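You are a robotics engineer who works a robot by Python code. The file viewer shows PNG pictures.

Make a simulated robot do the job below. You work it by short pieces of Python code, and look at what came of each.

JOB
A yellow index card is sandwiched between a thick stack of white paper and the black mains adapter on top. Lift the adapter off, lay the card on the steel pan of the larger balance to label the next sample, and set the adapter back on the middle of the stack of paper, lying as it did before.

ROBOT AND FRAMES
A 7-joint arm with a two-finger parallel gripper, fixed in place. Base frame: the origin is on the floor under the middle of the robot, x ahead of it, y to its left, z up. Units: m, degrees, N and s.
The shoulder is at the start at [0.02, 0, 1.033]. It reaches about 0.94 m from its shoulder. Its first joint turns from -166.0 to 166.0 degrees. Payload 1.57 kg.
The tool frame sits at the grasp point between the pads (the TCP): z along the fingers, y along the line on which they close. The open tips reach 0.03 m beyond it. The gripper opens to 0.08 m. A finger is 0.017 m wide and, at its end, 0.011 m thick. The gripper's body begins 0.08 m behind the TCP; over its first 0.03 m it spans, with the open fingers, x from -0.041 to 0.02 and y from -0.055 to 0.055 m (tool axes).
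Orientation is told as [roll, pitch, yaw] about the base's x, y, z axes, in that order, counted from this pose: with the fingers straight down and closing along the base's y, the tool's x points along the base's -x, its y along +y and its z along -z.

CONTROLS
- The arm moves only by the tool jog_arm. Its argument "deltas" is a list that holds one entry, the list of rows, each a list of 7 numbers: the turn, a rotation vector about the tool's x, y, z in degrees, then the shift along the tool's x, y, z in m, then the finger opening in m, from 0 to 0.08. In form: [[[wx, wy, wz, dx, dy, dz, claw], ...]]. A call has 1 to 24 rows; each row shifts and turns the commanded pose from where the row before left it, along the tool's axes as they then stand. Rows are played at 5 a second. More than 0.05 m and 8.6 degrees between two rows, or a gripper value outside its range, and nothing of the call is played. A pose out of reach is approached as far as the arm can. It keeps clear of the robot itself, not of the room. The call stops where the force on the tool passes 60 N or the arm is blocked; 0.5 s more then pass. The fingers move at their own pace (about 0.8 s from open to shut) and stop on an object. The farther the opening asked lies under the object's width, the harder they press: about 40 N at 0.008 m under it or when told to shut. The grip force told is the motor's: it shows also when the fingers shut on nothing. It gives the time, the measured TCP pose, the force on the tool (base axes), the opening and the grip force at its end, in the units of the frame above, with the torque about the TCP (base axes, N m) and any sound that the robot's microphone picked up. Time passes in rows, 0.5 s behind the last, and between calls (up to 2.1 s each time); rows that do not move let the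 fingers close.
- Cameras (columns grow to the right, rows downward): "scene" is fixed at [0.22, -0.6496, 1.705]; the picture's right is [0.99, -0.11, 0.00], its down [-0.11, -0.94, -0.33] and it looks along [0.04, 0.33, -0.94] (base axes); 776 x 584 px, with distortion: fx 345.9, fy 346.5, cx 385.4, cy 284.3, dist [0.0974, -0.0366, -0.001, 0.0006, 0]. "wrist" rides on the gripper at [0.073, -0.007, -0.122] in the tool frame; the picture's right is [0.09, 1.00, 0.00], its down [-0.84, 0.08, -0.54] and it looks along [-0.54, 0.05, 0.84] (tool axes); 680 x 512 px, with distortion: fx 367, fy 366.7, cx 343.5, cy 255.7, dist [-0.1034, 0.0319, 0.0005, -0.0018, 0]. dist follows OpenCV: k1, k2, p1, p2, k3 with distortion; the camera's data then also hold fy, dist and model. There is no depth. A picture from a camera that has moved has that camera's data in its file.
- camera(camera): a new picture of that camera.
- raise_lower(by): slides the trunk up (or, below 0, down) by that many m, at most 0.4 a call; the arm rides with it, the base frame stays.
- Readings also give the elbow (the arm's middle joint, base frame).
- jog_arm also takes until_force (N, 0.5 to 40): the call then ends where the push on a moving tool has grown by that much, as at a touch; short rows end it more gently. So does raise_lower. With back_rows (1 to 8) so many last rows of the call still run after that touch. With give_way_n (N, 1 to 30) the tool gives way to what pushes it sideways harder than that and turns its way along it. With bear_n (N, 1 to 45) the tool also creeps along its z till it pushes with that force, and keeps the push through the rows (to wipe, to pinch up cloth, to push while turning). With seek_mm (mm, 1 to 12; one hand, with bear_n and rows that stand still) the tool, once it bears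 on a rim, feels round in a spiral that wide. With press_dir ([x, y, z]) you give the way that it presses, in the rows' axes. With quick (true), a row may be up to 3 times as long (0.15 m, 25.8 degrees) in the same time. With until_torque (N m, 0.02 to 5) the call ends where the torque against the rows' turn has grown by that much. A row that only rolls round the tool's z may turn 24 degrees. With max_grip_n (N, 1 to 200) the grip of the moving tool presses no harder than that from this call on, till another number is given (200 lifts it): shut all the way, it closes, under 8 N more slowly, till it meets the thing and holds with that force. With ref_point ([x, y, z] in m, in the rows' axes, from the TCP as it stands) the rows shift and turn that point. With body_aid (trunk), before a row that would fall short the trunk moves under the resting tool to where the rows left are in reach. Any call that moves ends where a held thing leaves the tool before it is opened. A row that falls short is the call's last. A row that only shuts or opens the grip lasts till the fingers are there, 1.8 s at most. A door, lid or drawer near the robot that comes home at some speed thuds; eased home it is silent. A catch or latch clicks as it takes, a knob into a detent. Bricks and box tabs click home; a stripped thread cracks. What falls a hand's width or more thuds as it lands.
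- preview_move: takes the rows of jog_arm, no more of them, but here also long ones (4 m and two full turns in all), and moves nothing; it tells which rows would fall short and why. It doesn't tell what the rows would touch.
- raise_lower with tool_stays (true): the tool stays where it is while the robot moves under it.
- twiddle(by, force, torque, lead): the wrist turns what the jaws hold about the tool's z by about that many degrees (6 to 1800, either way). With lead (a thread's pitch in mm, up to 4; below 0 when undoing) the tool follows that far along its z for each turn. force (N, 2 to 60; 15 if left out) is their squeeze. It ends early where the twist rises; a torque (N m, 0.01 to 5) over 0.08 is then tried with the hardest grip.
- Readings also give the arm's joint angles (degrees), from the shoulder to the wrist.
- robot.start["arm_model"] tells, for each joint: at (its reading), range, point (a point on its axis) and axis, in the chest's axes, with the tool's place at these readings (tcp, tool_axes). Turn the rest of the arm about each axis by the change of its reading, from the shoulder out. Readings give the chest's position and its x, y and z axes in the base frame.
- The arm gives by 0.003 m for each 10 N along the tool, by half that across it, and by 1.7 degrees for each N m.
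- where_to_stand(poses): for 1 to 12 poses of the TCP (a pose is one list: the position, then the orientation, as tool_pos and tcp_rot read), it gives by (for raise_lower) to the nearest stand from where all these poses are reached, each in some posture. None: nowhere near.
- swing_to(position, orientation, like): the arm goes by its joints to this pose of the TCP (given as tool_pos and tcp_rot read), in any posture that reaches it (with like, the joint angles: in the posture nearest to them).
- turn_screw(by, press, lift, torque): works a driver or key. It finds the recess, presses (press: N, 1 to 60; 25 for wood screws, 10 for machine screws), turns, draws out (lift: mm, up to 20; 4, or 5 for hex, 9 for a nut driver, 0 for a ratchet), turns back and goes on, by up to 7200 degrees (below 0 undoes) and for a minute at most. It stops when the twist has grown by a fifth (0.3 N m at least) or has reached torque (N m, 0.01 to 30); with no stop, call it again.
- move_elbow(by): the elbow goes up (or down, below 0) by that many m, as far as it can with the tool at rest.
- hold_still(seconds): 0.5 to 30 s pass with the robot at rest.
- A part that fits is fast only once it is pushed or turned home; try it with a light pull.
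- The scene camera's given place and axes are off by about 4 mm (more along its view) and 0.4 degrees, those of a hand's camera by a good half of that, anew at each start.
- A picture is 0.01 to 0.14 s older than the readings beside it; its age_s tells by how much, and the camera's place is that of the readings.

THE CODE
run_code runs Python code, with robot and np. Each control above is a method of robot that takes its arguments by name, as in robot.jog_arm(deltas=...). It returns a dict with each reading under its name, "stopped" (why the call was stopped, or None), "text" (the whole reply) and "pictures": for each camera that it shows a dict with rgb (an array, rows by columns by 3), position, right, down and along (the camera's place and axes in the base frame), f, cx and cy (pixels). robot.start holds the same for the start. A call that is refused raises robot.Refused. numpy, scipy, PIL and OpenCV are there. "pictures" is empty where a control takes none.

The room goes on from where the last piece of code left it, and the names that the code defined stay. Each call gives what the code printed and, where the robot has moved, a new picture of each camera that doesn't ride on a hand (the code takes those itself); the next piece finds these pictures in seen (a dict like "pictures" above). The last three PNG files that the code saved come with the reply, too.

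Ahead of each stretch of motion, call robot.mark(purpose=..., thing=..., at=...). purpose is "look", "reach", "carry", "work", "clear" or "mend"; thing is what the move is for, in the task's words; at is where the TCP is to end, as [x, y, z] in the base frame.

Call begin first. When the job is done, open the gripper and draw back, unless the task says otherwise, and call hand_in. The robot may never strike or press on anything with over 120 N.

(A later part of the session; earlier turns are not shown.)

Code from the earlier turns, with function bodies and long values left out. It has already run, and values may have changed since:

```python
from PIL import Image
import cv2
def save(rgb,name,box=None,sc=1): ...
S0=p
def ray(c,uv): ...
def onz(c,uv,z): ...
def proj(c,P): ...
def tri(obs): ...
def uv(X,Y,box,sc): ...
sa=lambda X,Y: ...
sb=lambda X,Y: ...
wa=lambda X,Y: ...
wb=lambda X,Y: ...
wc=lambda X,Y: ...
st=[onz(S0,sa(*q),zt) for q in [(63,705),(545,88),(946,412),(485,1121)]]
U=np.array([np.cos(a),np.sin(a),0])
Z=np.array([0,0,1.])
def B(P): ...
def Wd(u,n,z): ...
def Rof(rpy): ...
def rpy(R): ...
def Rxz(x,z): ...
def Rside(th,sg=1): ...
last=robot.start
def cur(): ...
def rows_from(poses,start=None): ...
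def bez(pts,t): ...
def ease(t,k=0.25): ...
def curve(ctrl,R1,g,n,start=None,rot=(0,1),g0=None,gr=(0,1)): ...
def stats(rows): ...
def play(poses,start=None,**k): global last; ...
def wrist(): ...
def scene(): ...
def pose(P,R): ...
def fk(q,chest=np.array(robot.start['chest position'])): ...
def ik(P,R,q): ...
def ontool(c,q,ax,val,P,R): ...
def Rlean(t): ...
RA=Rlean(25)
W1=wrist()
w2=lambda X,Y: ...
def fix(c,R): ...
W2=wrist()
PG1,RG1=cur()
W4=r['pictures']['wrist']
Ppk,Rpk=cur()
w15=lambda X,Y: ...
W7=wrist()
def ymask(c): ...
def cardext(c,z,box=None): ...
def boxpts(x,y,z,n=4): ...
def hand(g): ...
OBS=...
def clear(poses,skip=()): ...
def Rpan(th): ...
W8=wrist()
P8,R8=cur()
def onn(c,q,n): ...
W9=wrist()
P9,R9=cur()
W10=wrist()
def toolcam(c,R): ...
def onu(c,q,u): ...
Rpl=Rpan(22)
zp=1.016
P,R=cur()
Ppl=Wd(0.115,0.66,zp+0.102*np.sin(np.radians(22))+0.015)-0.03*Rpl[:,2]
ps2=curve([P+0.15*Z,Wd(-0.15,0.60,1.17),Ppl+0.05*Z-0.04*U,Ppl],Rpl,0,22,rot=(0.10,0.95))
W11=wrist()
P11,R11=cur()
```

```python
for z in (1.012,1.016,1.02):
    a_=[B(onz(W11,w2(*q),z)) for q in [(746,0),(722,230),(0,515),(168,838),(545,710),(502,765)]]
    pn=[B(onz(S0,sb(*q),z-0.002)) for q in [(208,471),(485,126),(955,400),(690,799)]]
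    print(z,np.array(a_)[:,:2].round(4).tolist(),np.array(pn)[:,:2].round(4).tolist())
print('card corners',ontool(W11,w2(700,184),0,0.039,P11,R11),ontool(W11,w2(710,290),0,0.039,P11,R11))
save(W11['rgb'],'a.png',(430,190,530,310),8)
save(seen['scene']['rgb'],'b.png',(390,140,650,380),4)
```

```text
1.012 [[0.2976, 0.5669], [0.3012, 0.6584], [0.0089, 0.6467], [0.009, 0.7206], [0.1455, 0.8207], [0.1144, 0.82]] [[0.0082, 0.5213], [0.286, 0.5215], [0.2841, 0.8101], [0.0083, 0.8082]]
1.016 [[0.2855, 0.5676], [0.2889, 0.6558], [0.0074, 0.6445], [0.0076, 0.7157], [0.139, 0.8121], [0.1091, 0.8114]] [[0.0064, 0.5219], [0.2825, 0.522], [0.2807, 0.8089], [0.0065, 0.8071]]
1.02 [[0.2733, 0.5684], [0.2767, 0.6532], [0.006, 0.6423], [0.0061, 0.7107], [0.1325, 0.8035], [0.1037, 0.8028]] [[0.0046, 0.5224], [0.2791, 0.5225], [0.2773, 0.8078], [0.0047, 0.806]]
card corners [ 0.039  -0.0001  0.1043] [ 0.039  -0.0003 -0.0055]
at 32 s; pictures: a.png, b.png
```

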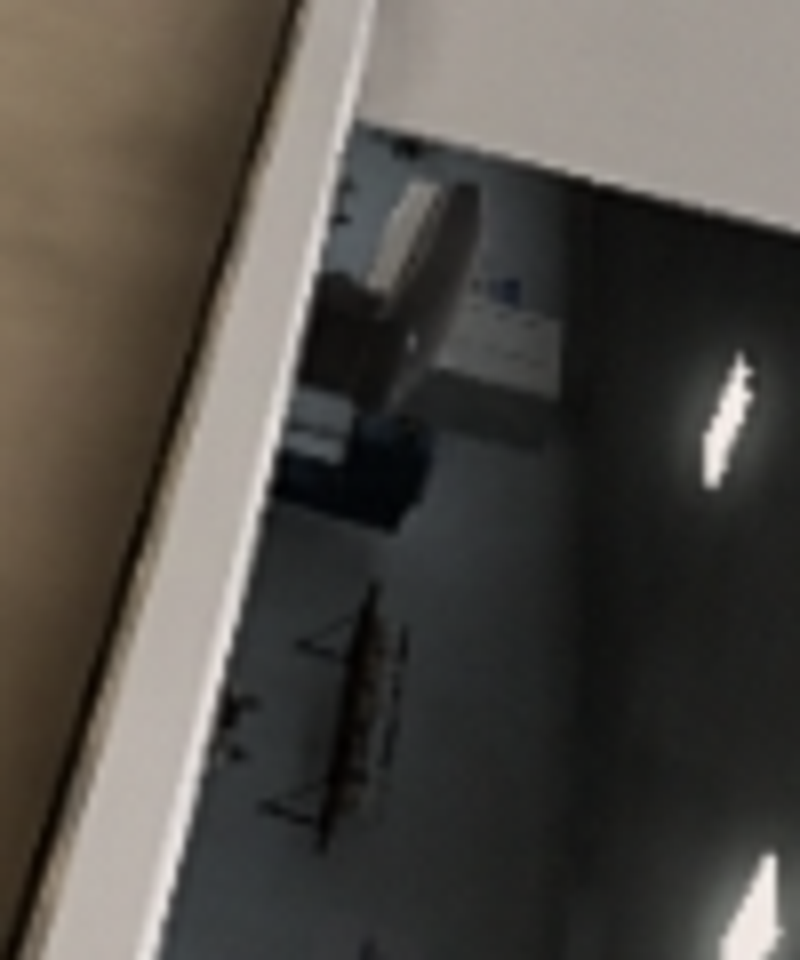

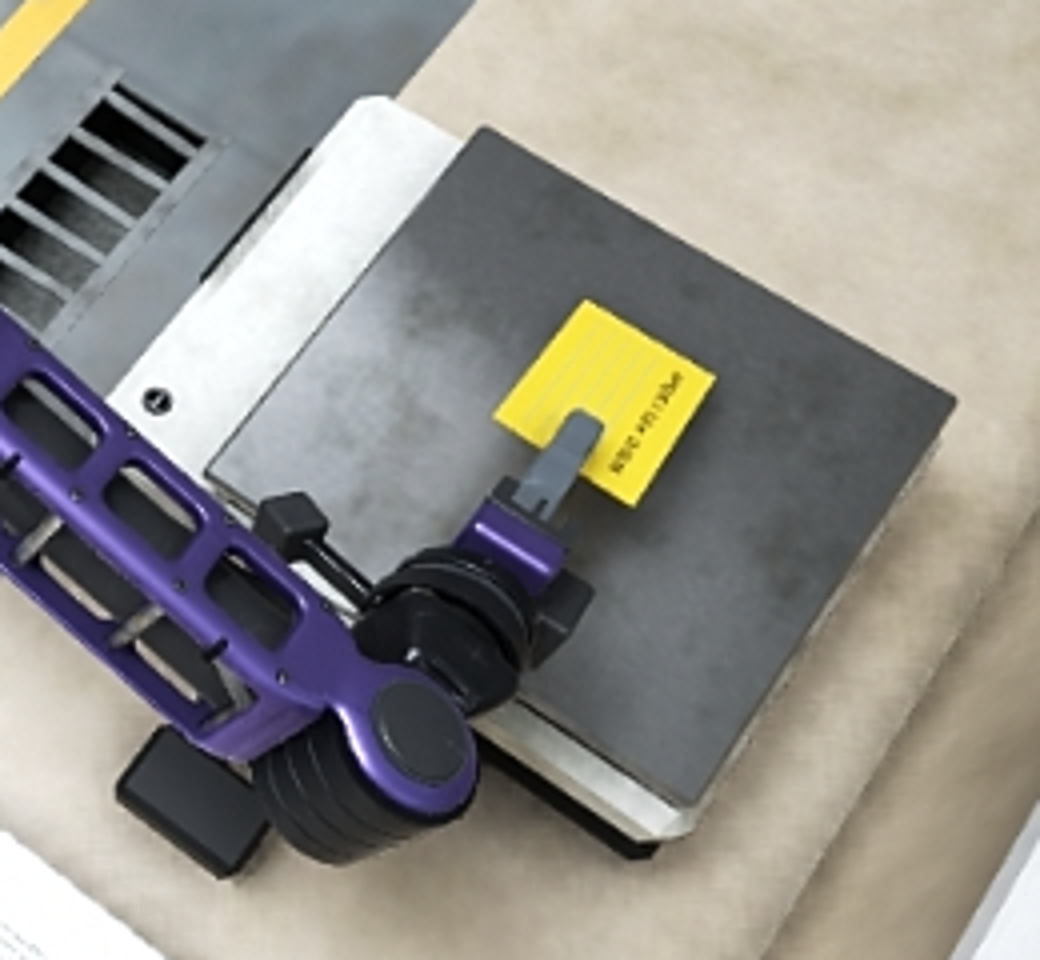

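```python
zp=1.017; OBS['pan']=((.005,.30),(.517,.815),(.9,zp))
P,R=cur(); Pd=P-0.014*Z
ps=curve([Pd],Rpl,0.0,3)+[(Pd,Rpl,0.03)]
Lt=np.array([0,-0.015,0.03]); L0=Pd+Rpl@Lt
L1=Wd(0.066,B(L0)[1],zp+0.0125)
ps3=[(a-b@Lt,b,0.03) for a,b,_ in curve([Wd(0.103,B(L0)[1],zp+0.0135),Wd(0.098,B(L0)[1],zp+0.012),L1],Rpan(52),0.03,10,start=(L0,Rpl),rot=(0,0.62))]
print(B(L0)); clear(ps+ps3,('card',)); stats(rows_from(ps+ps3))
print(robot.preview_move(deltas=[rows_from(ps+ps3)])['text'])
robot.mark(purpose='carry',thing='yellow index card',at=list(map(float,Pd)))
play(ps)
robot.mark(purpose='clear',thing='yellow index card',at=list(map(float,ps3[-1][0])))
play(ps3,start=(Pd,Rpl))
W12=wrist(); P12,R12=cur(); save(W12['rgb'],'a.png',None,2); print('L',B(P12+R12@Lt))
save(scene()['rgb'],'b.png',(390,140,650,380),4)
```

```text
[0.1081 0.66   1.0425]
('fingers', 'pan') [(2, 28), (3, 14), (4, 13), (5, 11), (6, 8), (7, 6), (8, 6), (9, 5), (10, 5), (11, 5), (12, 5), (13, 5)]
('body', 'pan') [(2, 27), (3, 27), (4, 29)]
('fingers', 'bal') [(5, 30), (6, 27), (7, 25), (8, 25), (9, 24), (10, 24), (11, 24), (12, 24), (13, 24)]
rows 14 max turn 6.45 max step 0.009
every row is in reach
rows 4 max turn 0.19 max step 0.0062
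t: 33.2
tool_pos: [0.5297, -0.4043, 1.0653]
tcp_rot: [67.8, -0.1, -44.8]
ft_force: [-0.1, 0.3, 1.2]
moment: [0.03, 0.01, 0.02]
width: 0.0301
grasp_force: 0.1
joint angles: [67.8, 56.6, 26.4, 51.6, 45.5, 86.4, -13.9]
elbow: [0.156, -0.2916, 1.2035]
joints allow a turn about the tool's z of: [190.0, -190.0]
trunk travel left (down, up): [-0.048, 0.067]
chest position: [0.0006, -0.0004, 1.0328]
chest axes: [[1.0, 0.0, 0.0], [0.0, 1.0, 0.0], [0.0, 0.0, 1.0]]
stopped None bench frame [0.0852 0.6609 1.0653]
rows 10 max turn 6.45 max step 0.009
t: 35.5
tool_pos: [0.511, -0.4207, 1.0615]
tcp_rot: [38.0, -0.3, -44.7]
ft_force: [-0.8, 0.5, -0.2]
moment: [0.01, 0.0, 0.0]
width: 0.0301
grasp_force: 0.0
joint angles: [58.5, 50.7, 14.2, 45.3, 26.8, 88.0, -6.0]
elbow: [0.1843, -0.2515, 1.2353]
joints allow a turn about the tool's z of: [180.0, -180.0]
trunk travel left (down, up): [-0.048, 0.067]
chest position: [0.0006, -0.0005, 1.0328]
chest axes: [[1.0, 0.0, 0.0], [0.0, 1.0, 0.0001], [0.0, -0.0001, 1.0]]
stopped None bench frame [0.0604 0.6591 1.0615]
L [0.0671 0.6593 1.0286]
at 36 s; pictures: scene, a.png, b.png
```

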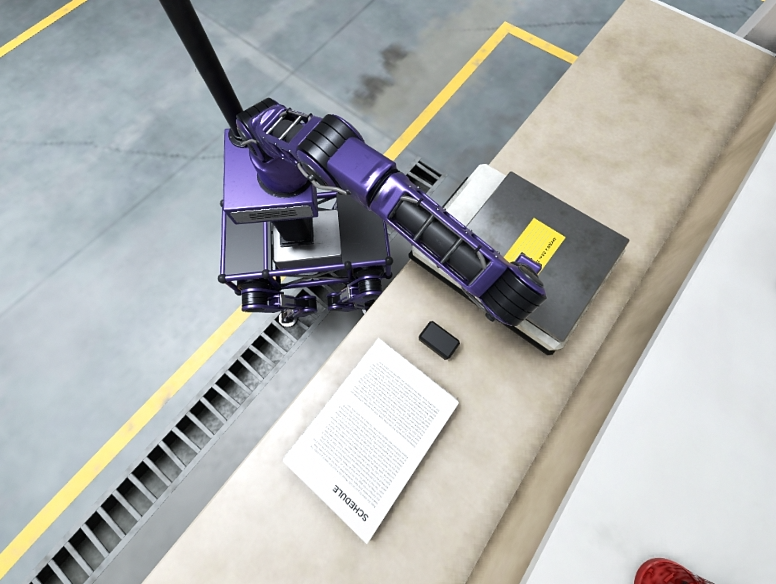

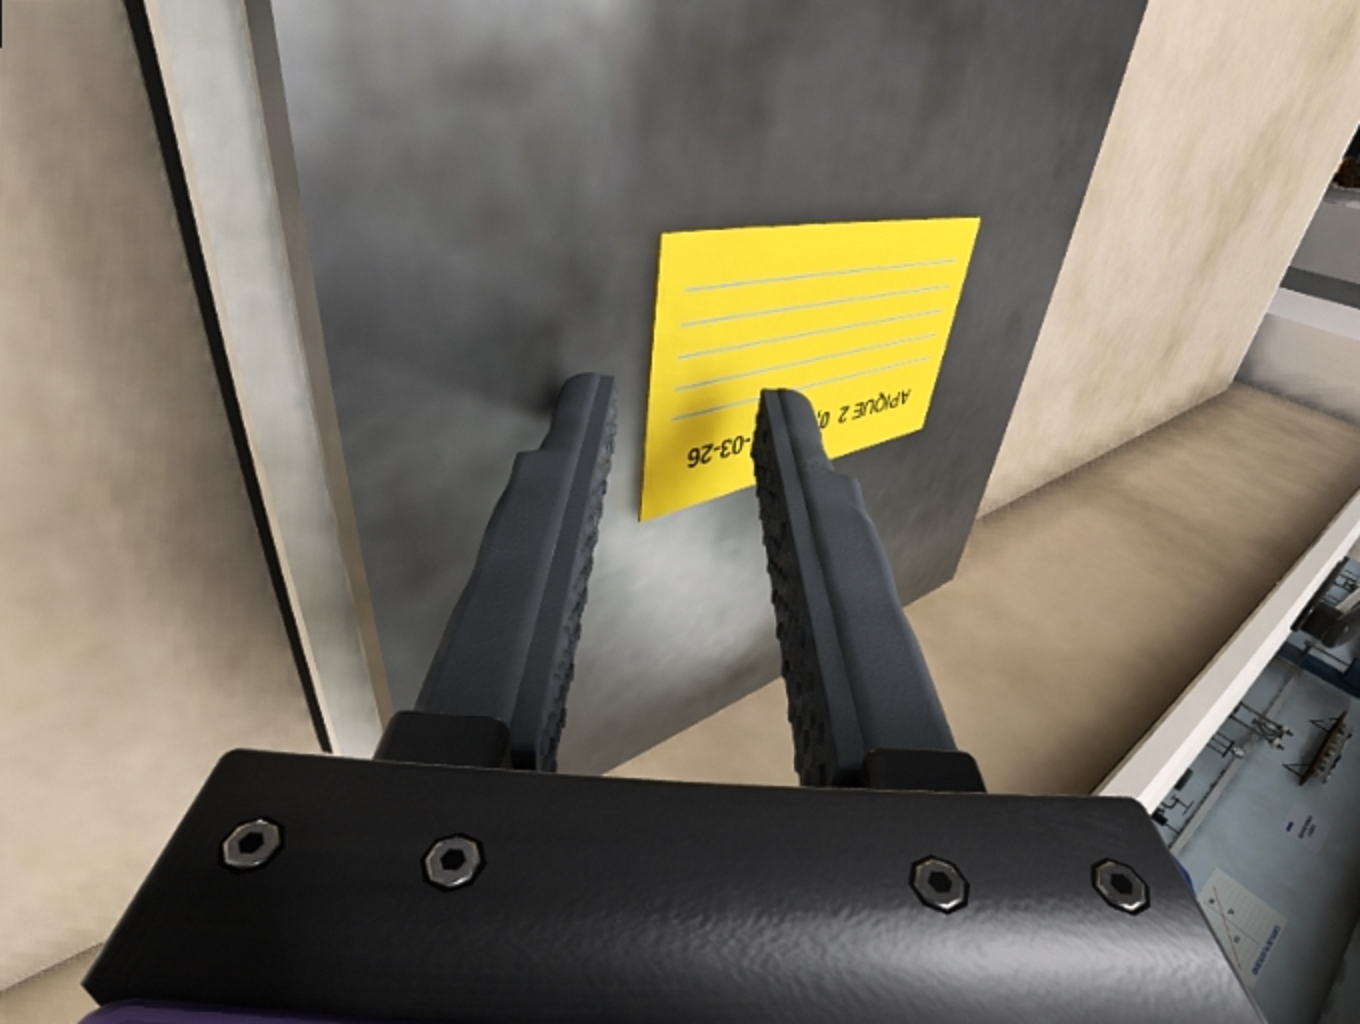

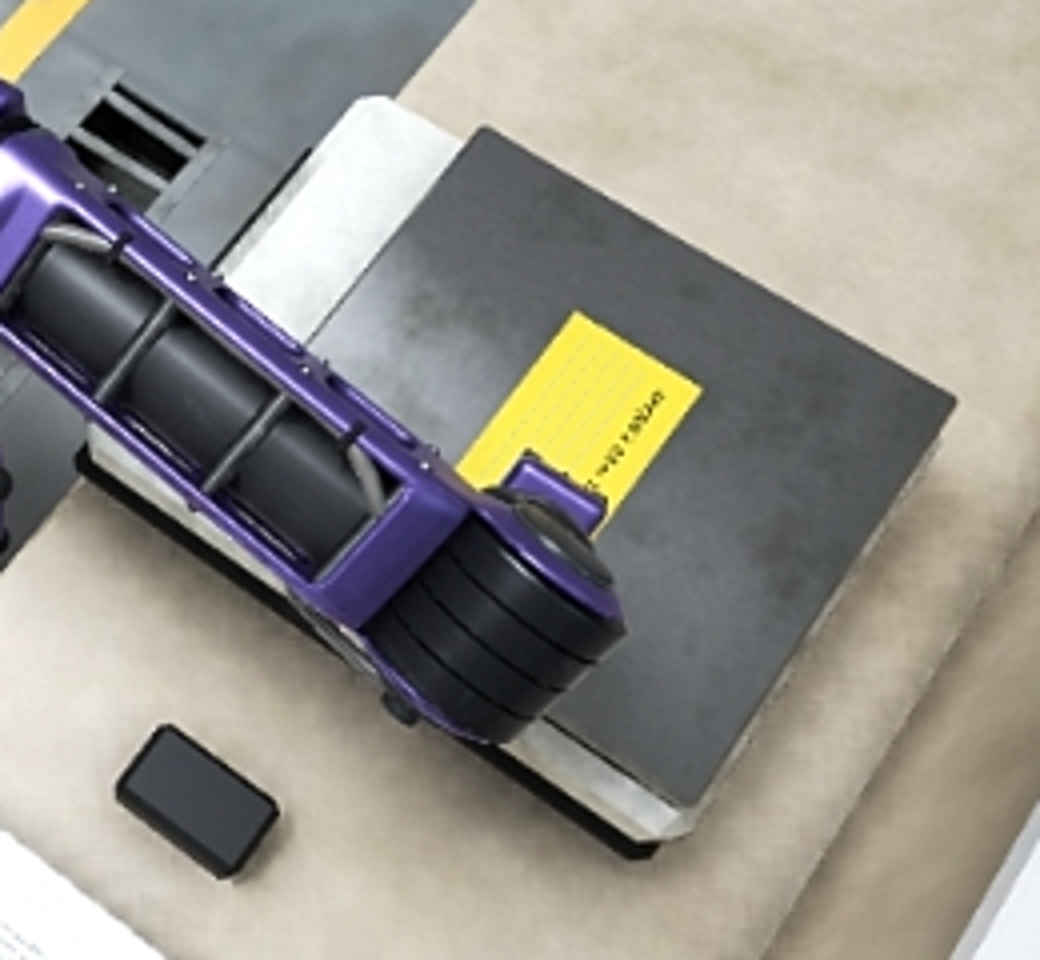

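```python
print([B(onz(W12,w2(*q),1.0175)).round(4).tolist() for q in [(662,233),(981,217),(922,429),(640,521)]])
P,R=cur()
Pg=(Ppk+toolcam(W4,Rpk))/2; print(B(Ppk),B(toolcam(W4,Rpk)),B(P),B(toolcam(W12,R)))
P=(P+toolcam(W12,R))/2
ps=curve([P+0.05*Z-0.02*U,Wd(-0.125,0.61,1.13),Pg+0.09*Z,Pg],RA,0.07,14,start=(P,R),rot=(0.03,0.7),g0=0.03,gr=(0.2,0.6))
clear(ps,('card',)); stats(rows_from(ps,(P,R)))
print(robot.preview_move(deltas=[rows_from(ps,(P,R))])['text'])
```

```text
[[0.0814, 0.6246, 1.0175], [0.2113, 0.6254, 1.0175], [0.2112, 0.7038, 1.0175], [0.0808, 0.7018, 1.0175]]
[-0.1203  0.6112  0.9569] [-0.1204  0.6113  0.9578] [0.0604 0.6591 1.0615] [0.0606 0.6618 1.0607]
('fingers', 'bal') [(0, 25)]
('fingers', 'pan') [(0, 6), (1, 14), (2, 25)]
('fingers', 'adapter') [(10, 21), (11, 10), (12, 10), (13, 10)]
('fingers', 'bench') [(11, 26), (12, 11), (13, 7)]
('fingers', 'stack') [(11, 27), (12, 27), (13, 25)]
rows 14 max turn 6.41 max step 0.0312
every row is in reach
at 36 s; pictures: scene
```

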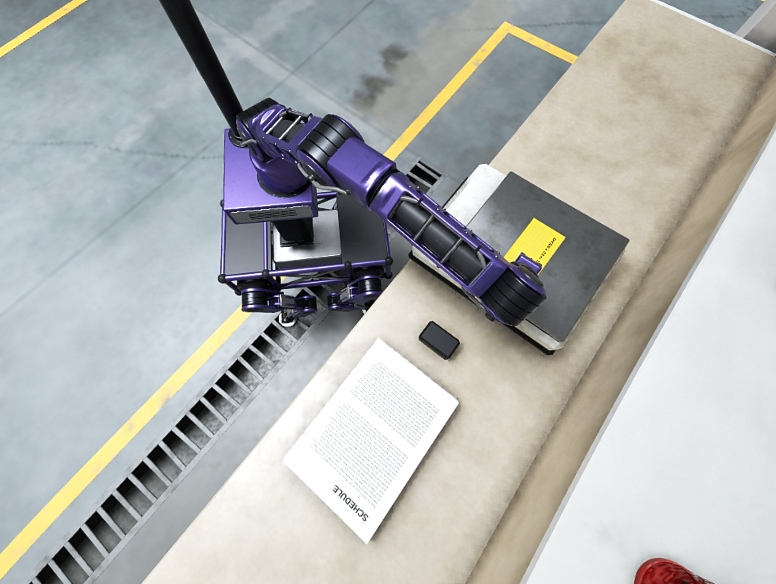

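```python
robot.mark(purpose='reach',thing='black mains adapter',at=list(map(float,Pg)))
play(ps,start=(P,R))
W13=wrist(); P13,R13=cur(); save(W13['rgb'],'a.png',None,1.5); print(B(toolcam(W13,R13)))
```

```text
rows 14 max turn 6.41 max step 0.0312
t: 38.8
tool_pos: [0.3492, -0.515, 0.9589]
tcp_rot: [0.1, -24.6, -44.7]
ft_force: [0.4, -0.3, 0.1]
moment: [0.0, 0.01, 0.0]
width: 0.0699
grasp_force: 0.1
joint angles: [61.6, 29.6, 2.4, 94.1, 9.5, 32.9, -22.0]
elbow: [0.1213, -0.1848, 1.327]
joints allow a turn about the tool's z of: [230.0, -200.0]
trunk travel left (down, up): [-0.048, 0.067]
chest position: [0.0006, -0.0004, 1.0328]
chest axes: [[1.0, 0.0, 0.0], [0.0, 1.0, 0.0], [0.0, 0.0, 1.0]]
stopped None bench frame [-0.1204  0.6105  0.9589]
[-0.1215  0.6127  0.9602]
at 39 s; pictures: scene, a.png
```

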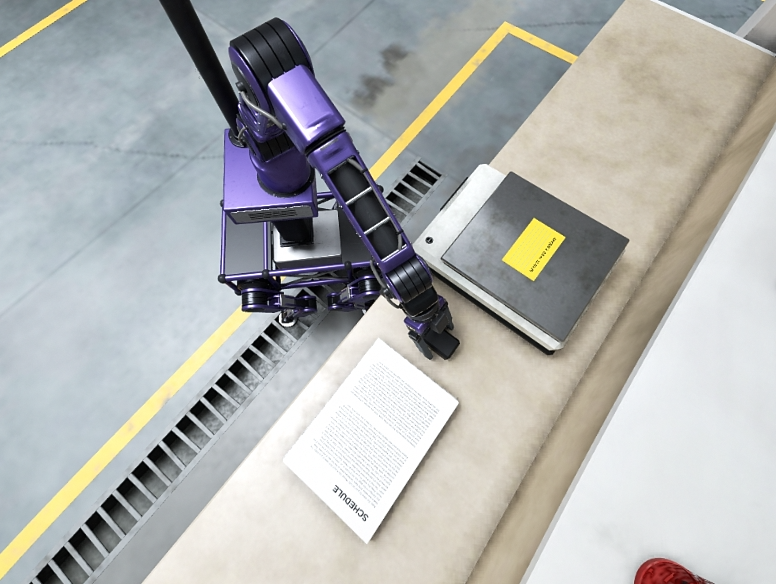

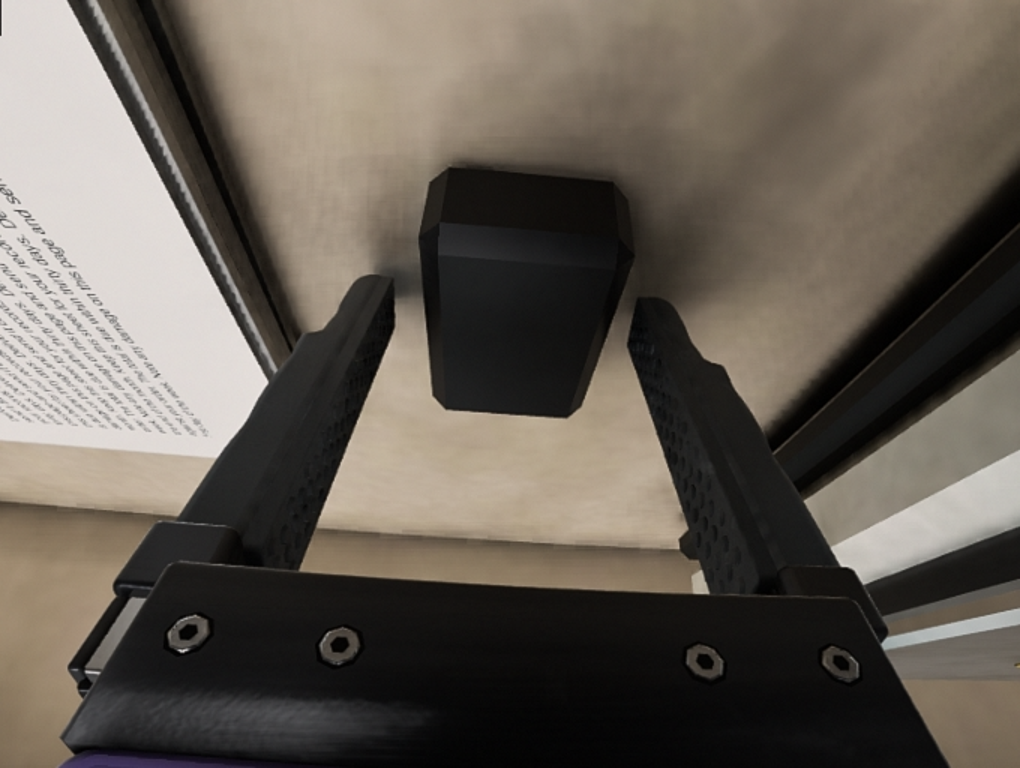

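```python
P,R=cur()
play([(P-0.001*Z,R,0.07),(P-0.001*Z,R,0.0)],max_grip_n=25)
assert 0.045<last['width']<0.054
P,R=cur(); Pb=Wd(-0.3485,0.6085,0.9832)
robot.mark(purpose='carry',thing='black mains adapter',at=list(map(float,Pb)))
play(curve([P+0.11*Z,Pb+0.07*Z,Pb+0.009*Z],R,0.0,13))
P,R=cur()
play([(P-0.003*i*Z,R,0.0) for i in range(1,7)],until_force=3)
W14=wrist(); P14,R14=cur(); save(W14['rgb'],'a.png',None,1.5); print(B(toolcam(W14,R14)),B(toolcam(W2,RG1)))
```

```text
rows 2 max turn 0.0 max step 0.001
t: 40.0
tool_pos: [0.3486, -0.5147, 0.9583]
tcp_rot: [0.0, -24.7, -44.7]
ft_force: [0.8, 0.5, 0.4]
moment: [0.01, 0.01, 0.02]
width: 0.0492
grasp_force: 22.7
joint angles: [61.6, 29.6, 2.4, 94.3, 9.5, 32.6, -21.9]
elbow: [0.1213, -0.1848, 1.327]
joints allow a turn about the tool's z of: [230.0, -200.0]
trunk travel left (down, up): [-0.048, 0.067]
chest position: [0.0006, -0.0004, 1.0328]
chest axes: [[1.0, 0.0, 0.0], [0.0, 1.0, 0.0], [0.0, 0.0, 1.0]]
stopped None bench frame [-0.1206  0.6098  0.9583]
rows 13 max turn 0.0 max step 0.035
t: 43.0
tool_pos: [0.1875, -0.676, 0.9911]
tcp_rot: [-0.2, -24.8, -44.6]
ft_force: [-0.1, 0.2, -1.3]
moment: [0.02, -0.02, 0.0]
width: 0.0493
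grasp_force: 22.4
joint angles: [83.2, 43.7, 4.8, 64.3, 13.6, 52.3, -42.2]
elbow: [0.0539, -0.2715, 1.2677]
joints allow a turn about the tool's z of: [230.0, -160.0]
trunk travel left (down, up): [-0.048, 0.067]
chest position: [0.0007, -0.0005, 1.0333]
chest axes: [[1.0, 0.0, -0.0001], [0.0, 1.0, 0.0001], [0.0001, -0.0001, 1.0]]
stopped None bench frame [-0.3486  0.6088  0.9911]
rows 6 max turn 0.0 max step 0.003
t: 44.6
tool_pos: [0.1885, -0.6756, 0.9813]
tcp_rot: [-0.1, -24.8, -44.6]
ft_force: [-0.4, 0.1, 0.6]
moment: [0.08, 0.03, 0.05]
width: 0.0493
grasp_force: 22.8
joint angles: [83.2, 43.8, 4.8, 65.6, 13.8, 51.0, -42.6]
elbow: [0.0553, -0.2722, 1.2687]
joints allow a turn about the tool's z of: [230.0, -160.0]
trunk travel left (down, up): [-0.048, 0.067]
chest position: [0.0006, -0.0004, 1.0332]
chest axes: [[1.0, 0.0, 0.0], [0.0, 1.0, 0.0], [0.0, 0.0, 1.0]]
stopped in row 6: the force on the tool changed by as much as was asked; the commanded pose now lies on the row's line, as far along as the tool got
stopped stopped in row 6: the force on the tool changed by as much as was asked; the commanded pose now lies on the row's line, as far along as the tool got bench frame [-0.3476  0.6092  0.9813]
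[-0.3478  0.6111  0.9832] [-0.3499  0.6101  0.9821]
at 45 s; pictures: scene, a.png
```

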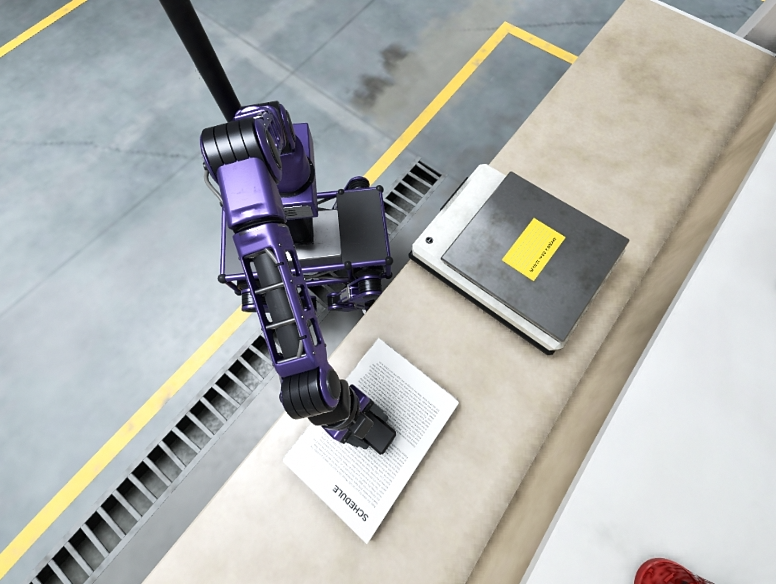

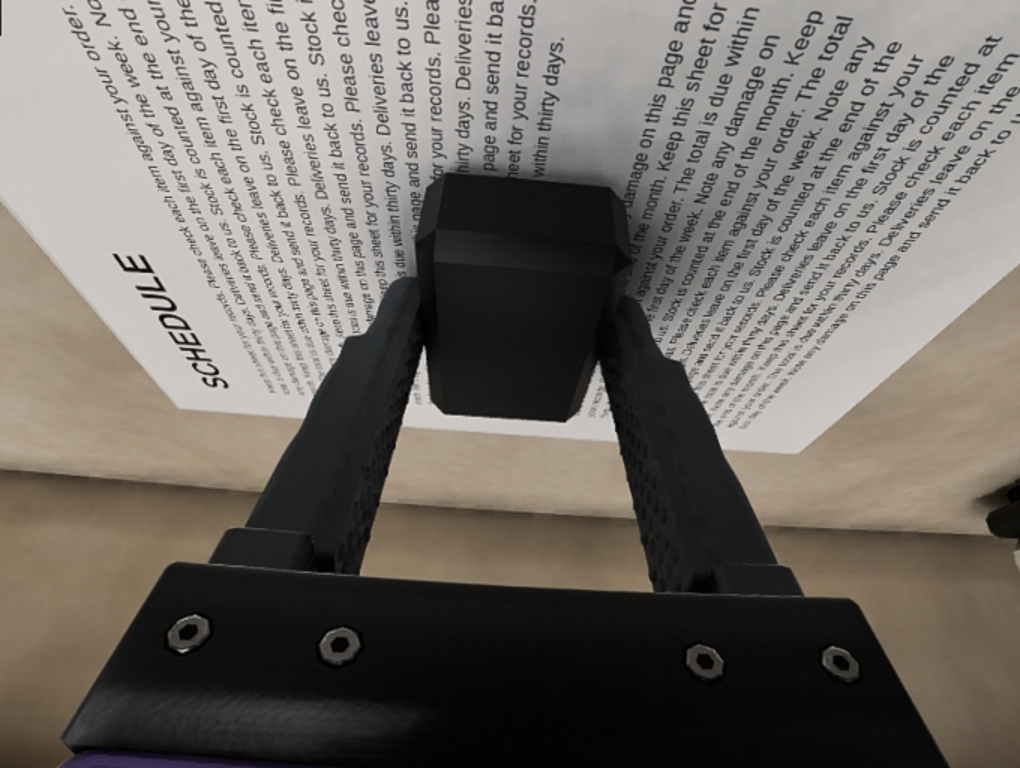

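```python
P,R=cur(); Pe=Wd(-0.348,0.49,1.14)
robot.mark(purpose='clear',thing='black mains adapter',at=list(map(float,Pe)))
play([(P,R,0.075)]+curve([P-0.09*R[:,2],Pe],R,0.075,8))
S9=scene(); W15=wrist()
im=Image.new('RGB',(1680,960))
for i,c in enumerate((S0,S9)): im.paste(Image.fromarray(np.asarray(c['rgb']).astype(np.uint8)).crop((270,320,480,560)).resize((840,960),Image.BICUBIC),(840*i,0))
im.save('a.png'); save(S9['rgb'],'b.png',(390,140,650,380),3); save(W15['rgb'],'c.png',None,1.5)
for c in (S0,S9):
    g=np.asarray(c['rgb']).max(2); m=np.zeros(g.shape,np.uint8); m[395:465,340:410]=g[395:465,340:410]<115
    m=cv2.morphologyEx(m,cv2.MORPH_OPEN,np.ones((5,5))); ys,xs=np.nonzero(m)
    q=np.array([B(onz(c,(x,y),0.97))[:2] for x,y in zip(xs,ys)],np.float32); print(cv2.minAreaRect(q*1000))
print('stack middle',B(np.mean(st,0)))
```

```text
rows 9 max turn 0.0 max step 0.0351
t: 47.1
tool_pos: [0.1029, -0.5928, 1.1392]
tcp_rot: [-0.1, -24.8, -44.6]
ft_force: [0.5, 0.7, 0.7]
moment: [-0.02, 0.0, -0.02]
width: 0.0754
grasp_force: 0.0
joint angles: [90.9, 23.1, 4.1, 74.1, 16.4, 65.1, -47.4]
elbow: [0.0206, -0.1758, 1.3523]
joints allow a turn about the tool's z of: [230.0, -160.0]
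trunk travel left (down, up): [-0.048, 0.067]
chest position: [0.0006, -0.0004, 1.0332]
chest axes: [[1.0, 0.0, 0.0], [0.0, 1.0, 0.0], [0.0, 0.0, 1.0]]
stopped None bench frame [-0.349   0.4901  1.1392]
((-354.7577209472656, 623.1884765625), (75.73615264892578, 50.80598831176758), 89.31773376464844)
((-355.2158203125, 622.0060424804688), (82.2278060913086, 50.54217529296875), 89.35565185546875)
stack middle [-0.3556  0.6201  0.944 ]
at 47 s; pictures: scene, a.png, b.png, c.png
```

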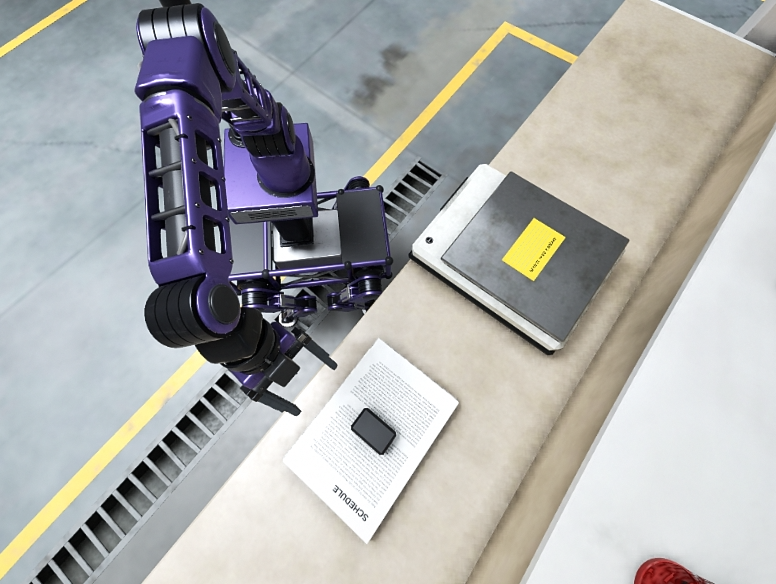

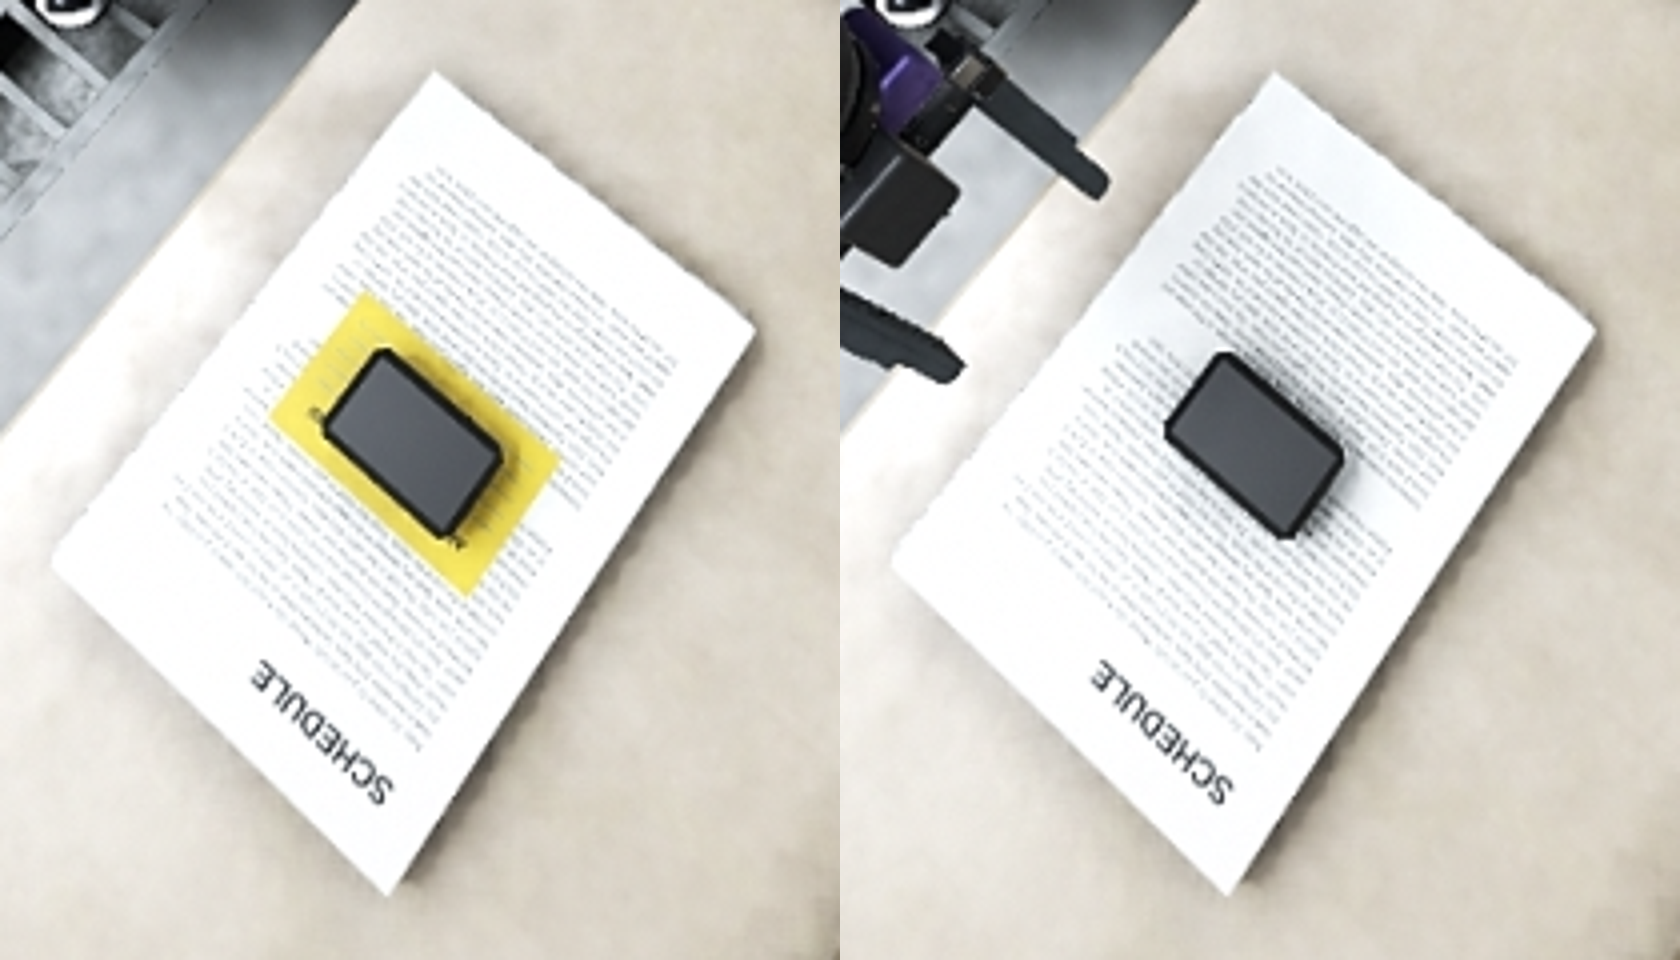

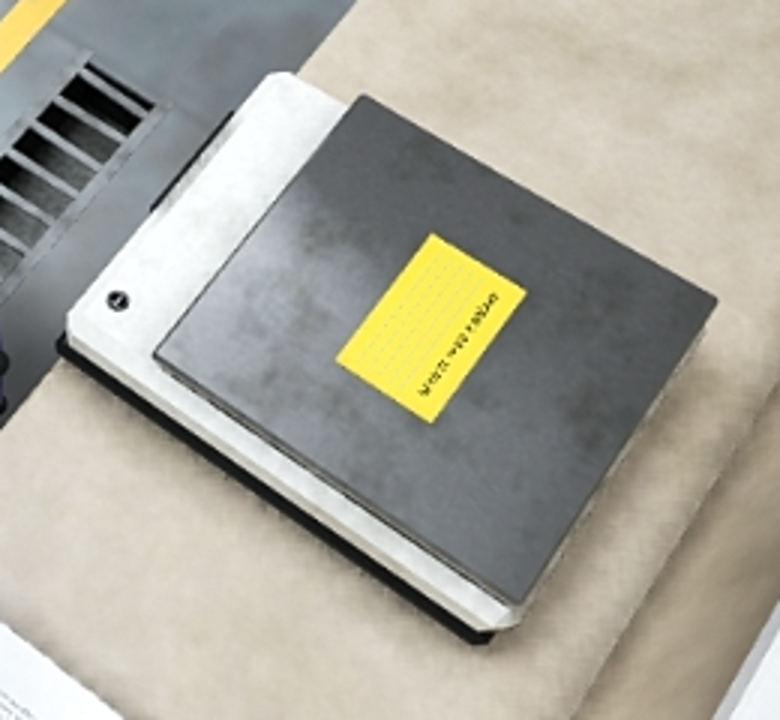

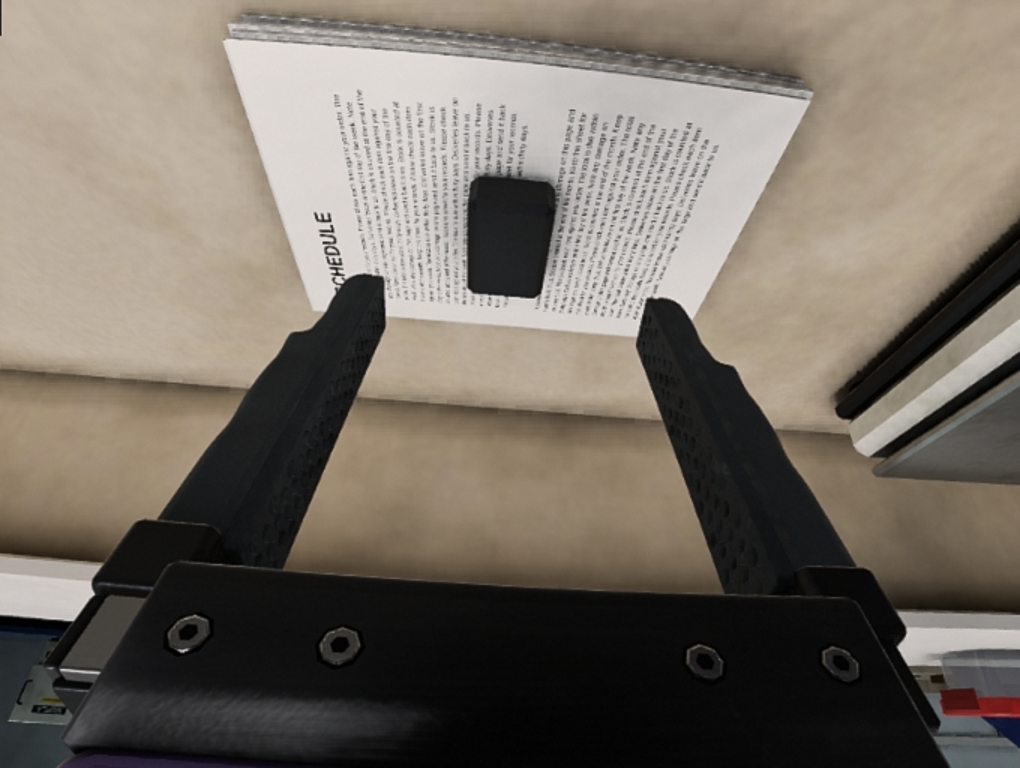

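Request:
hand_in()

```text
Handed in.
```

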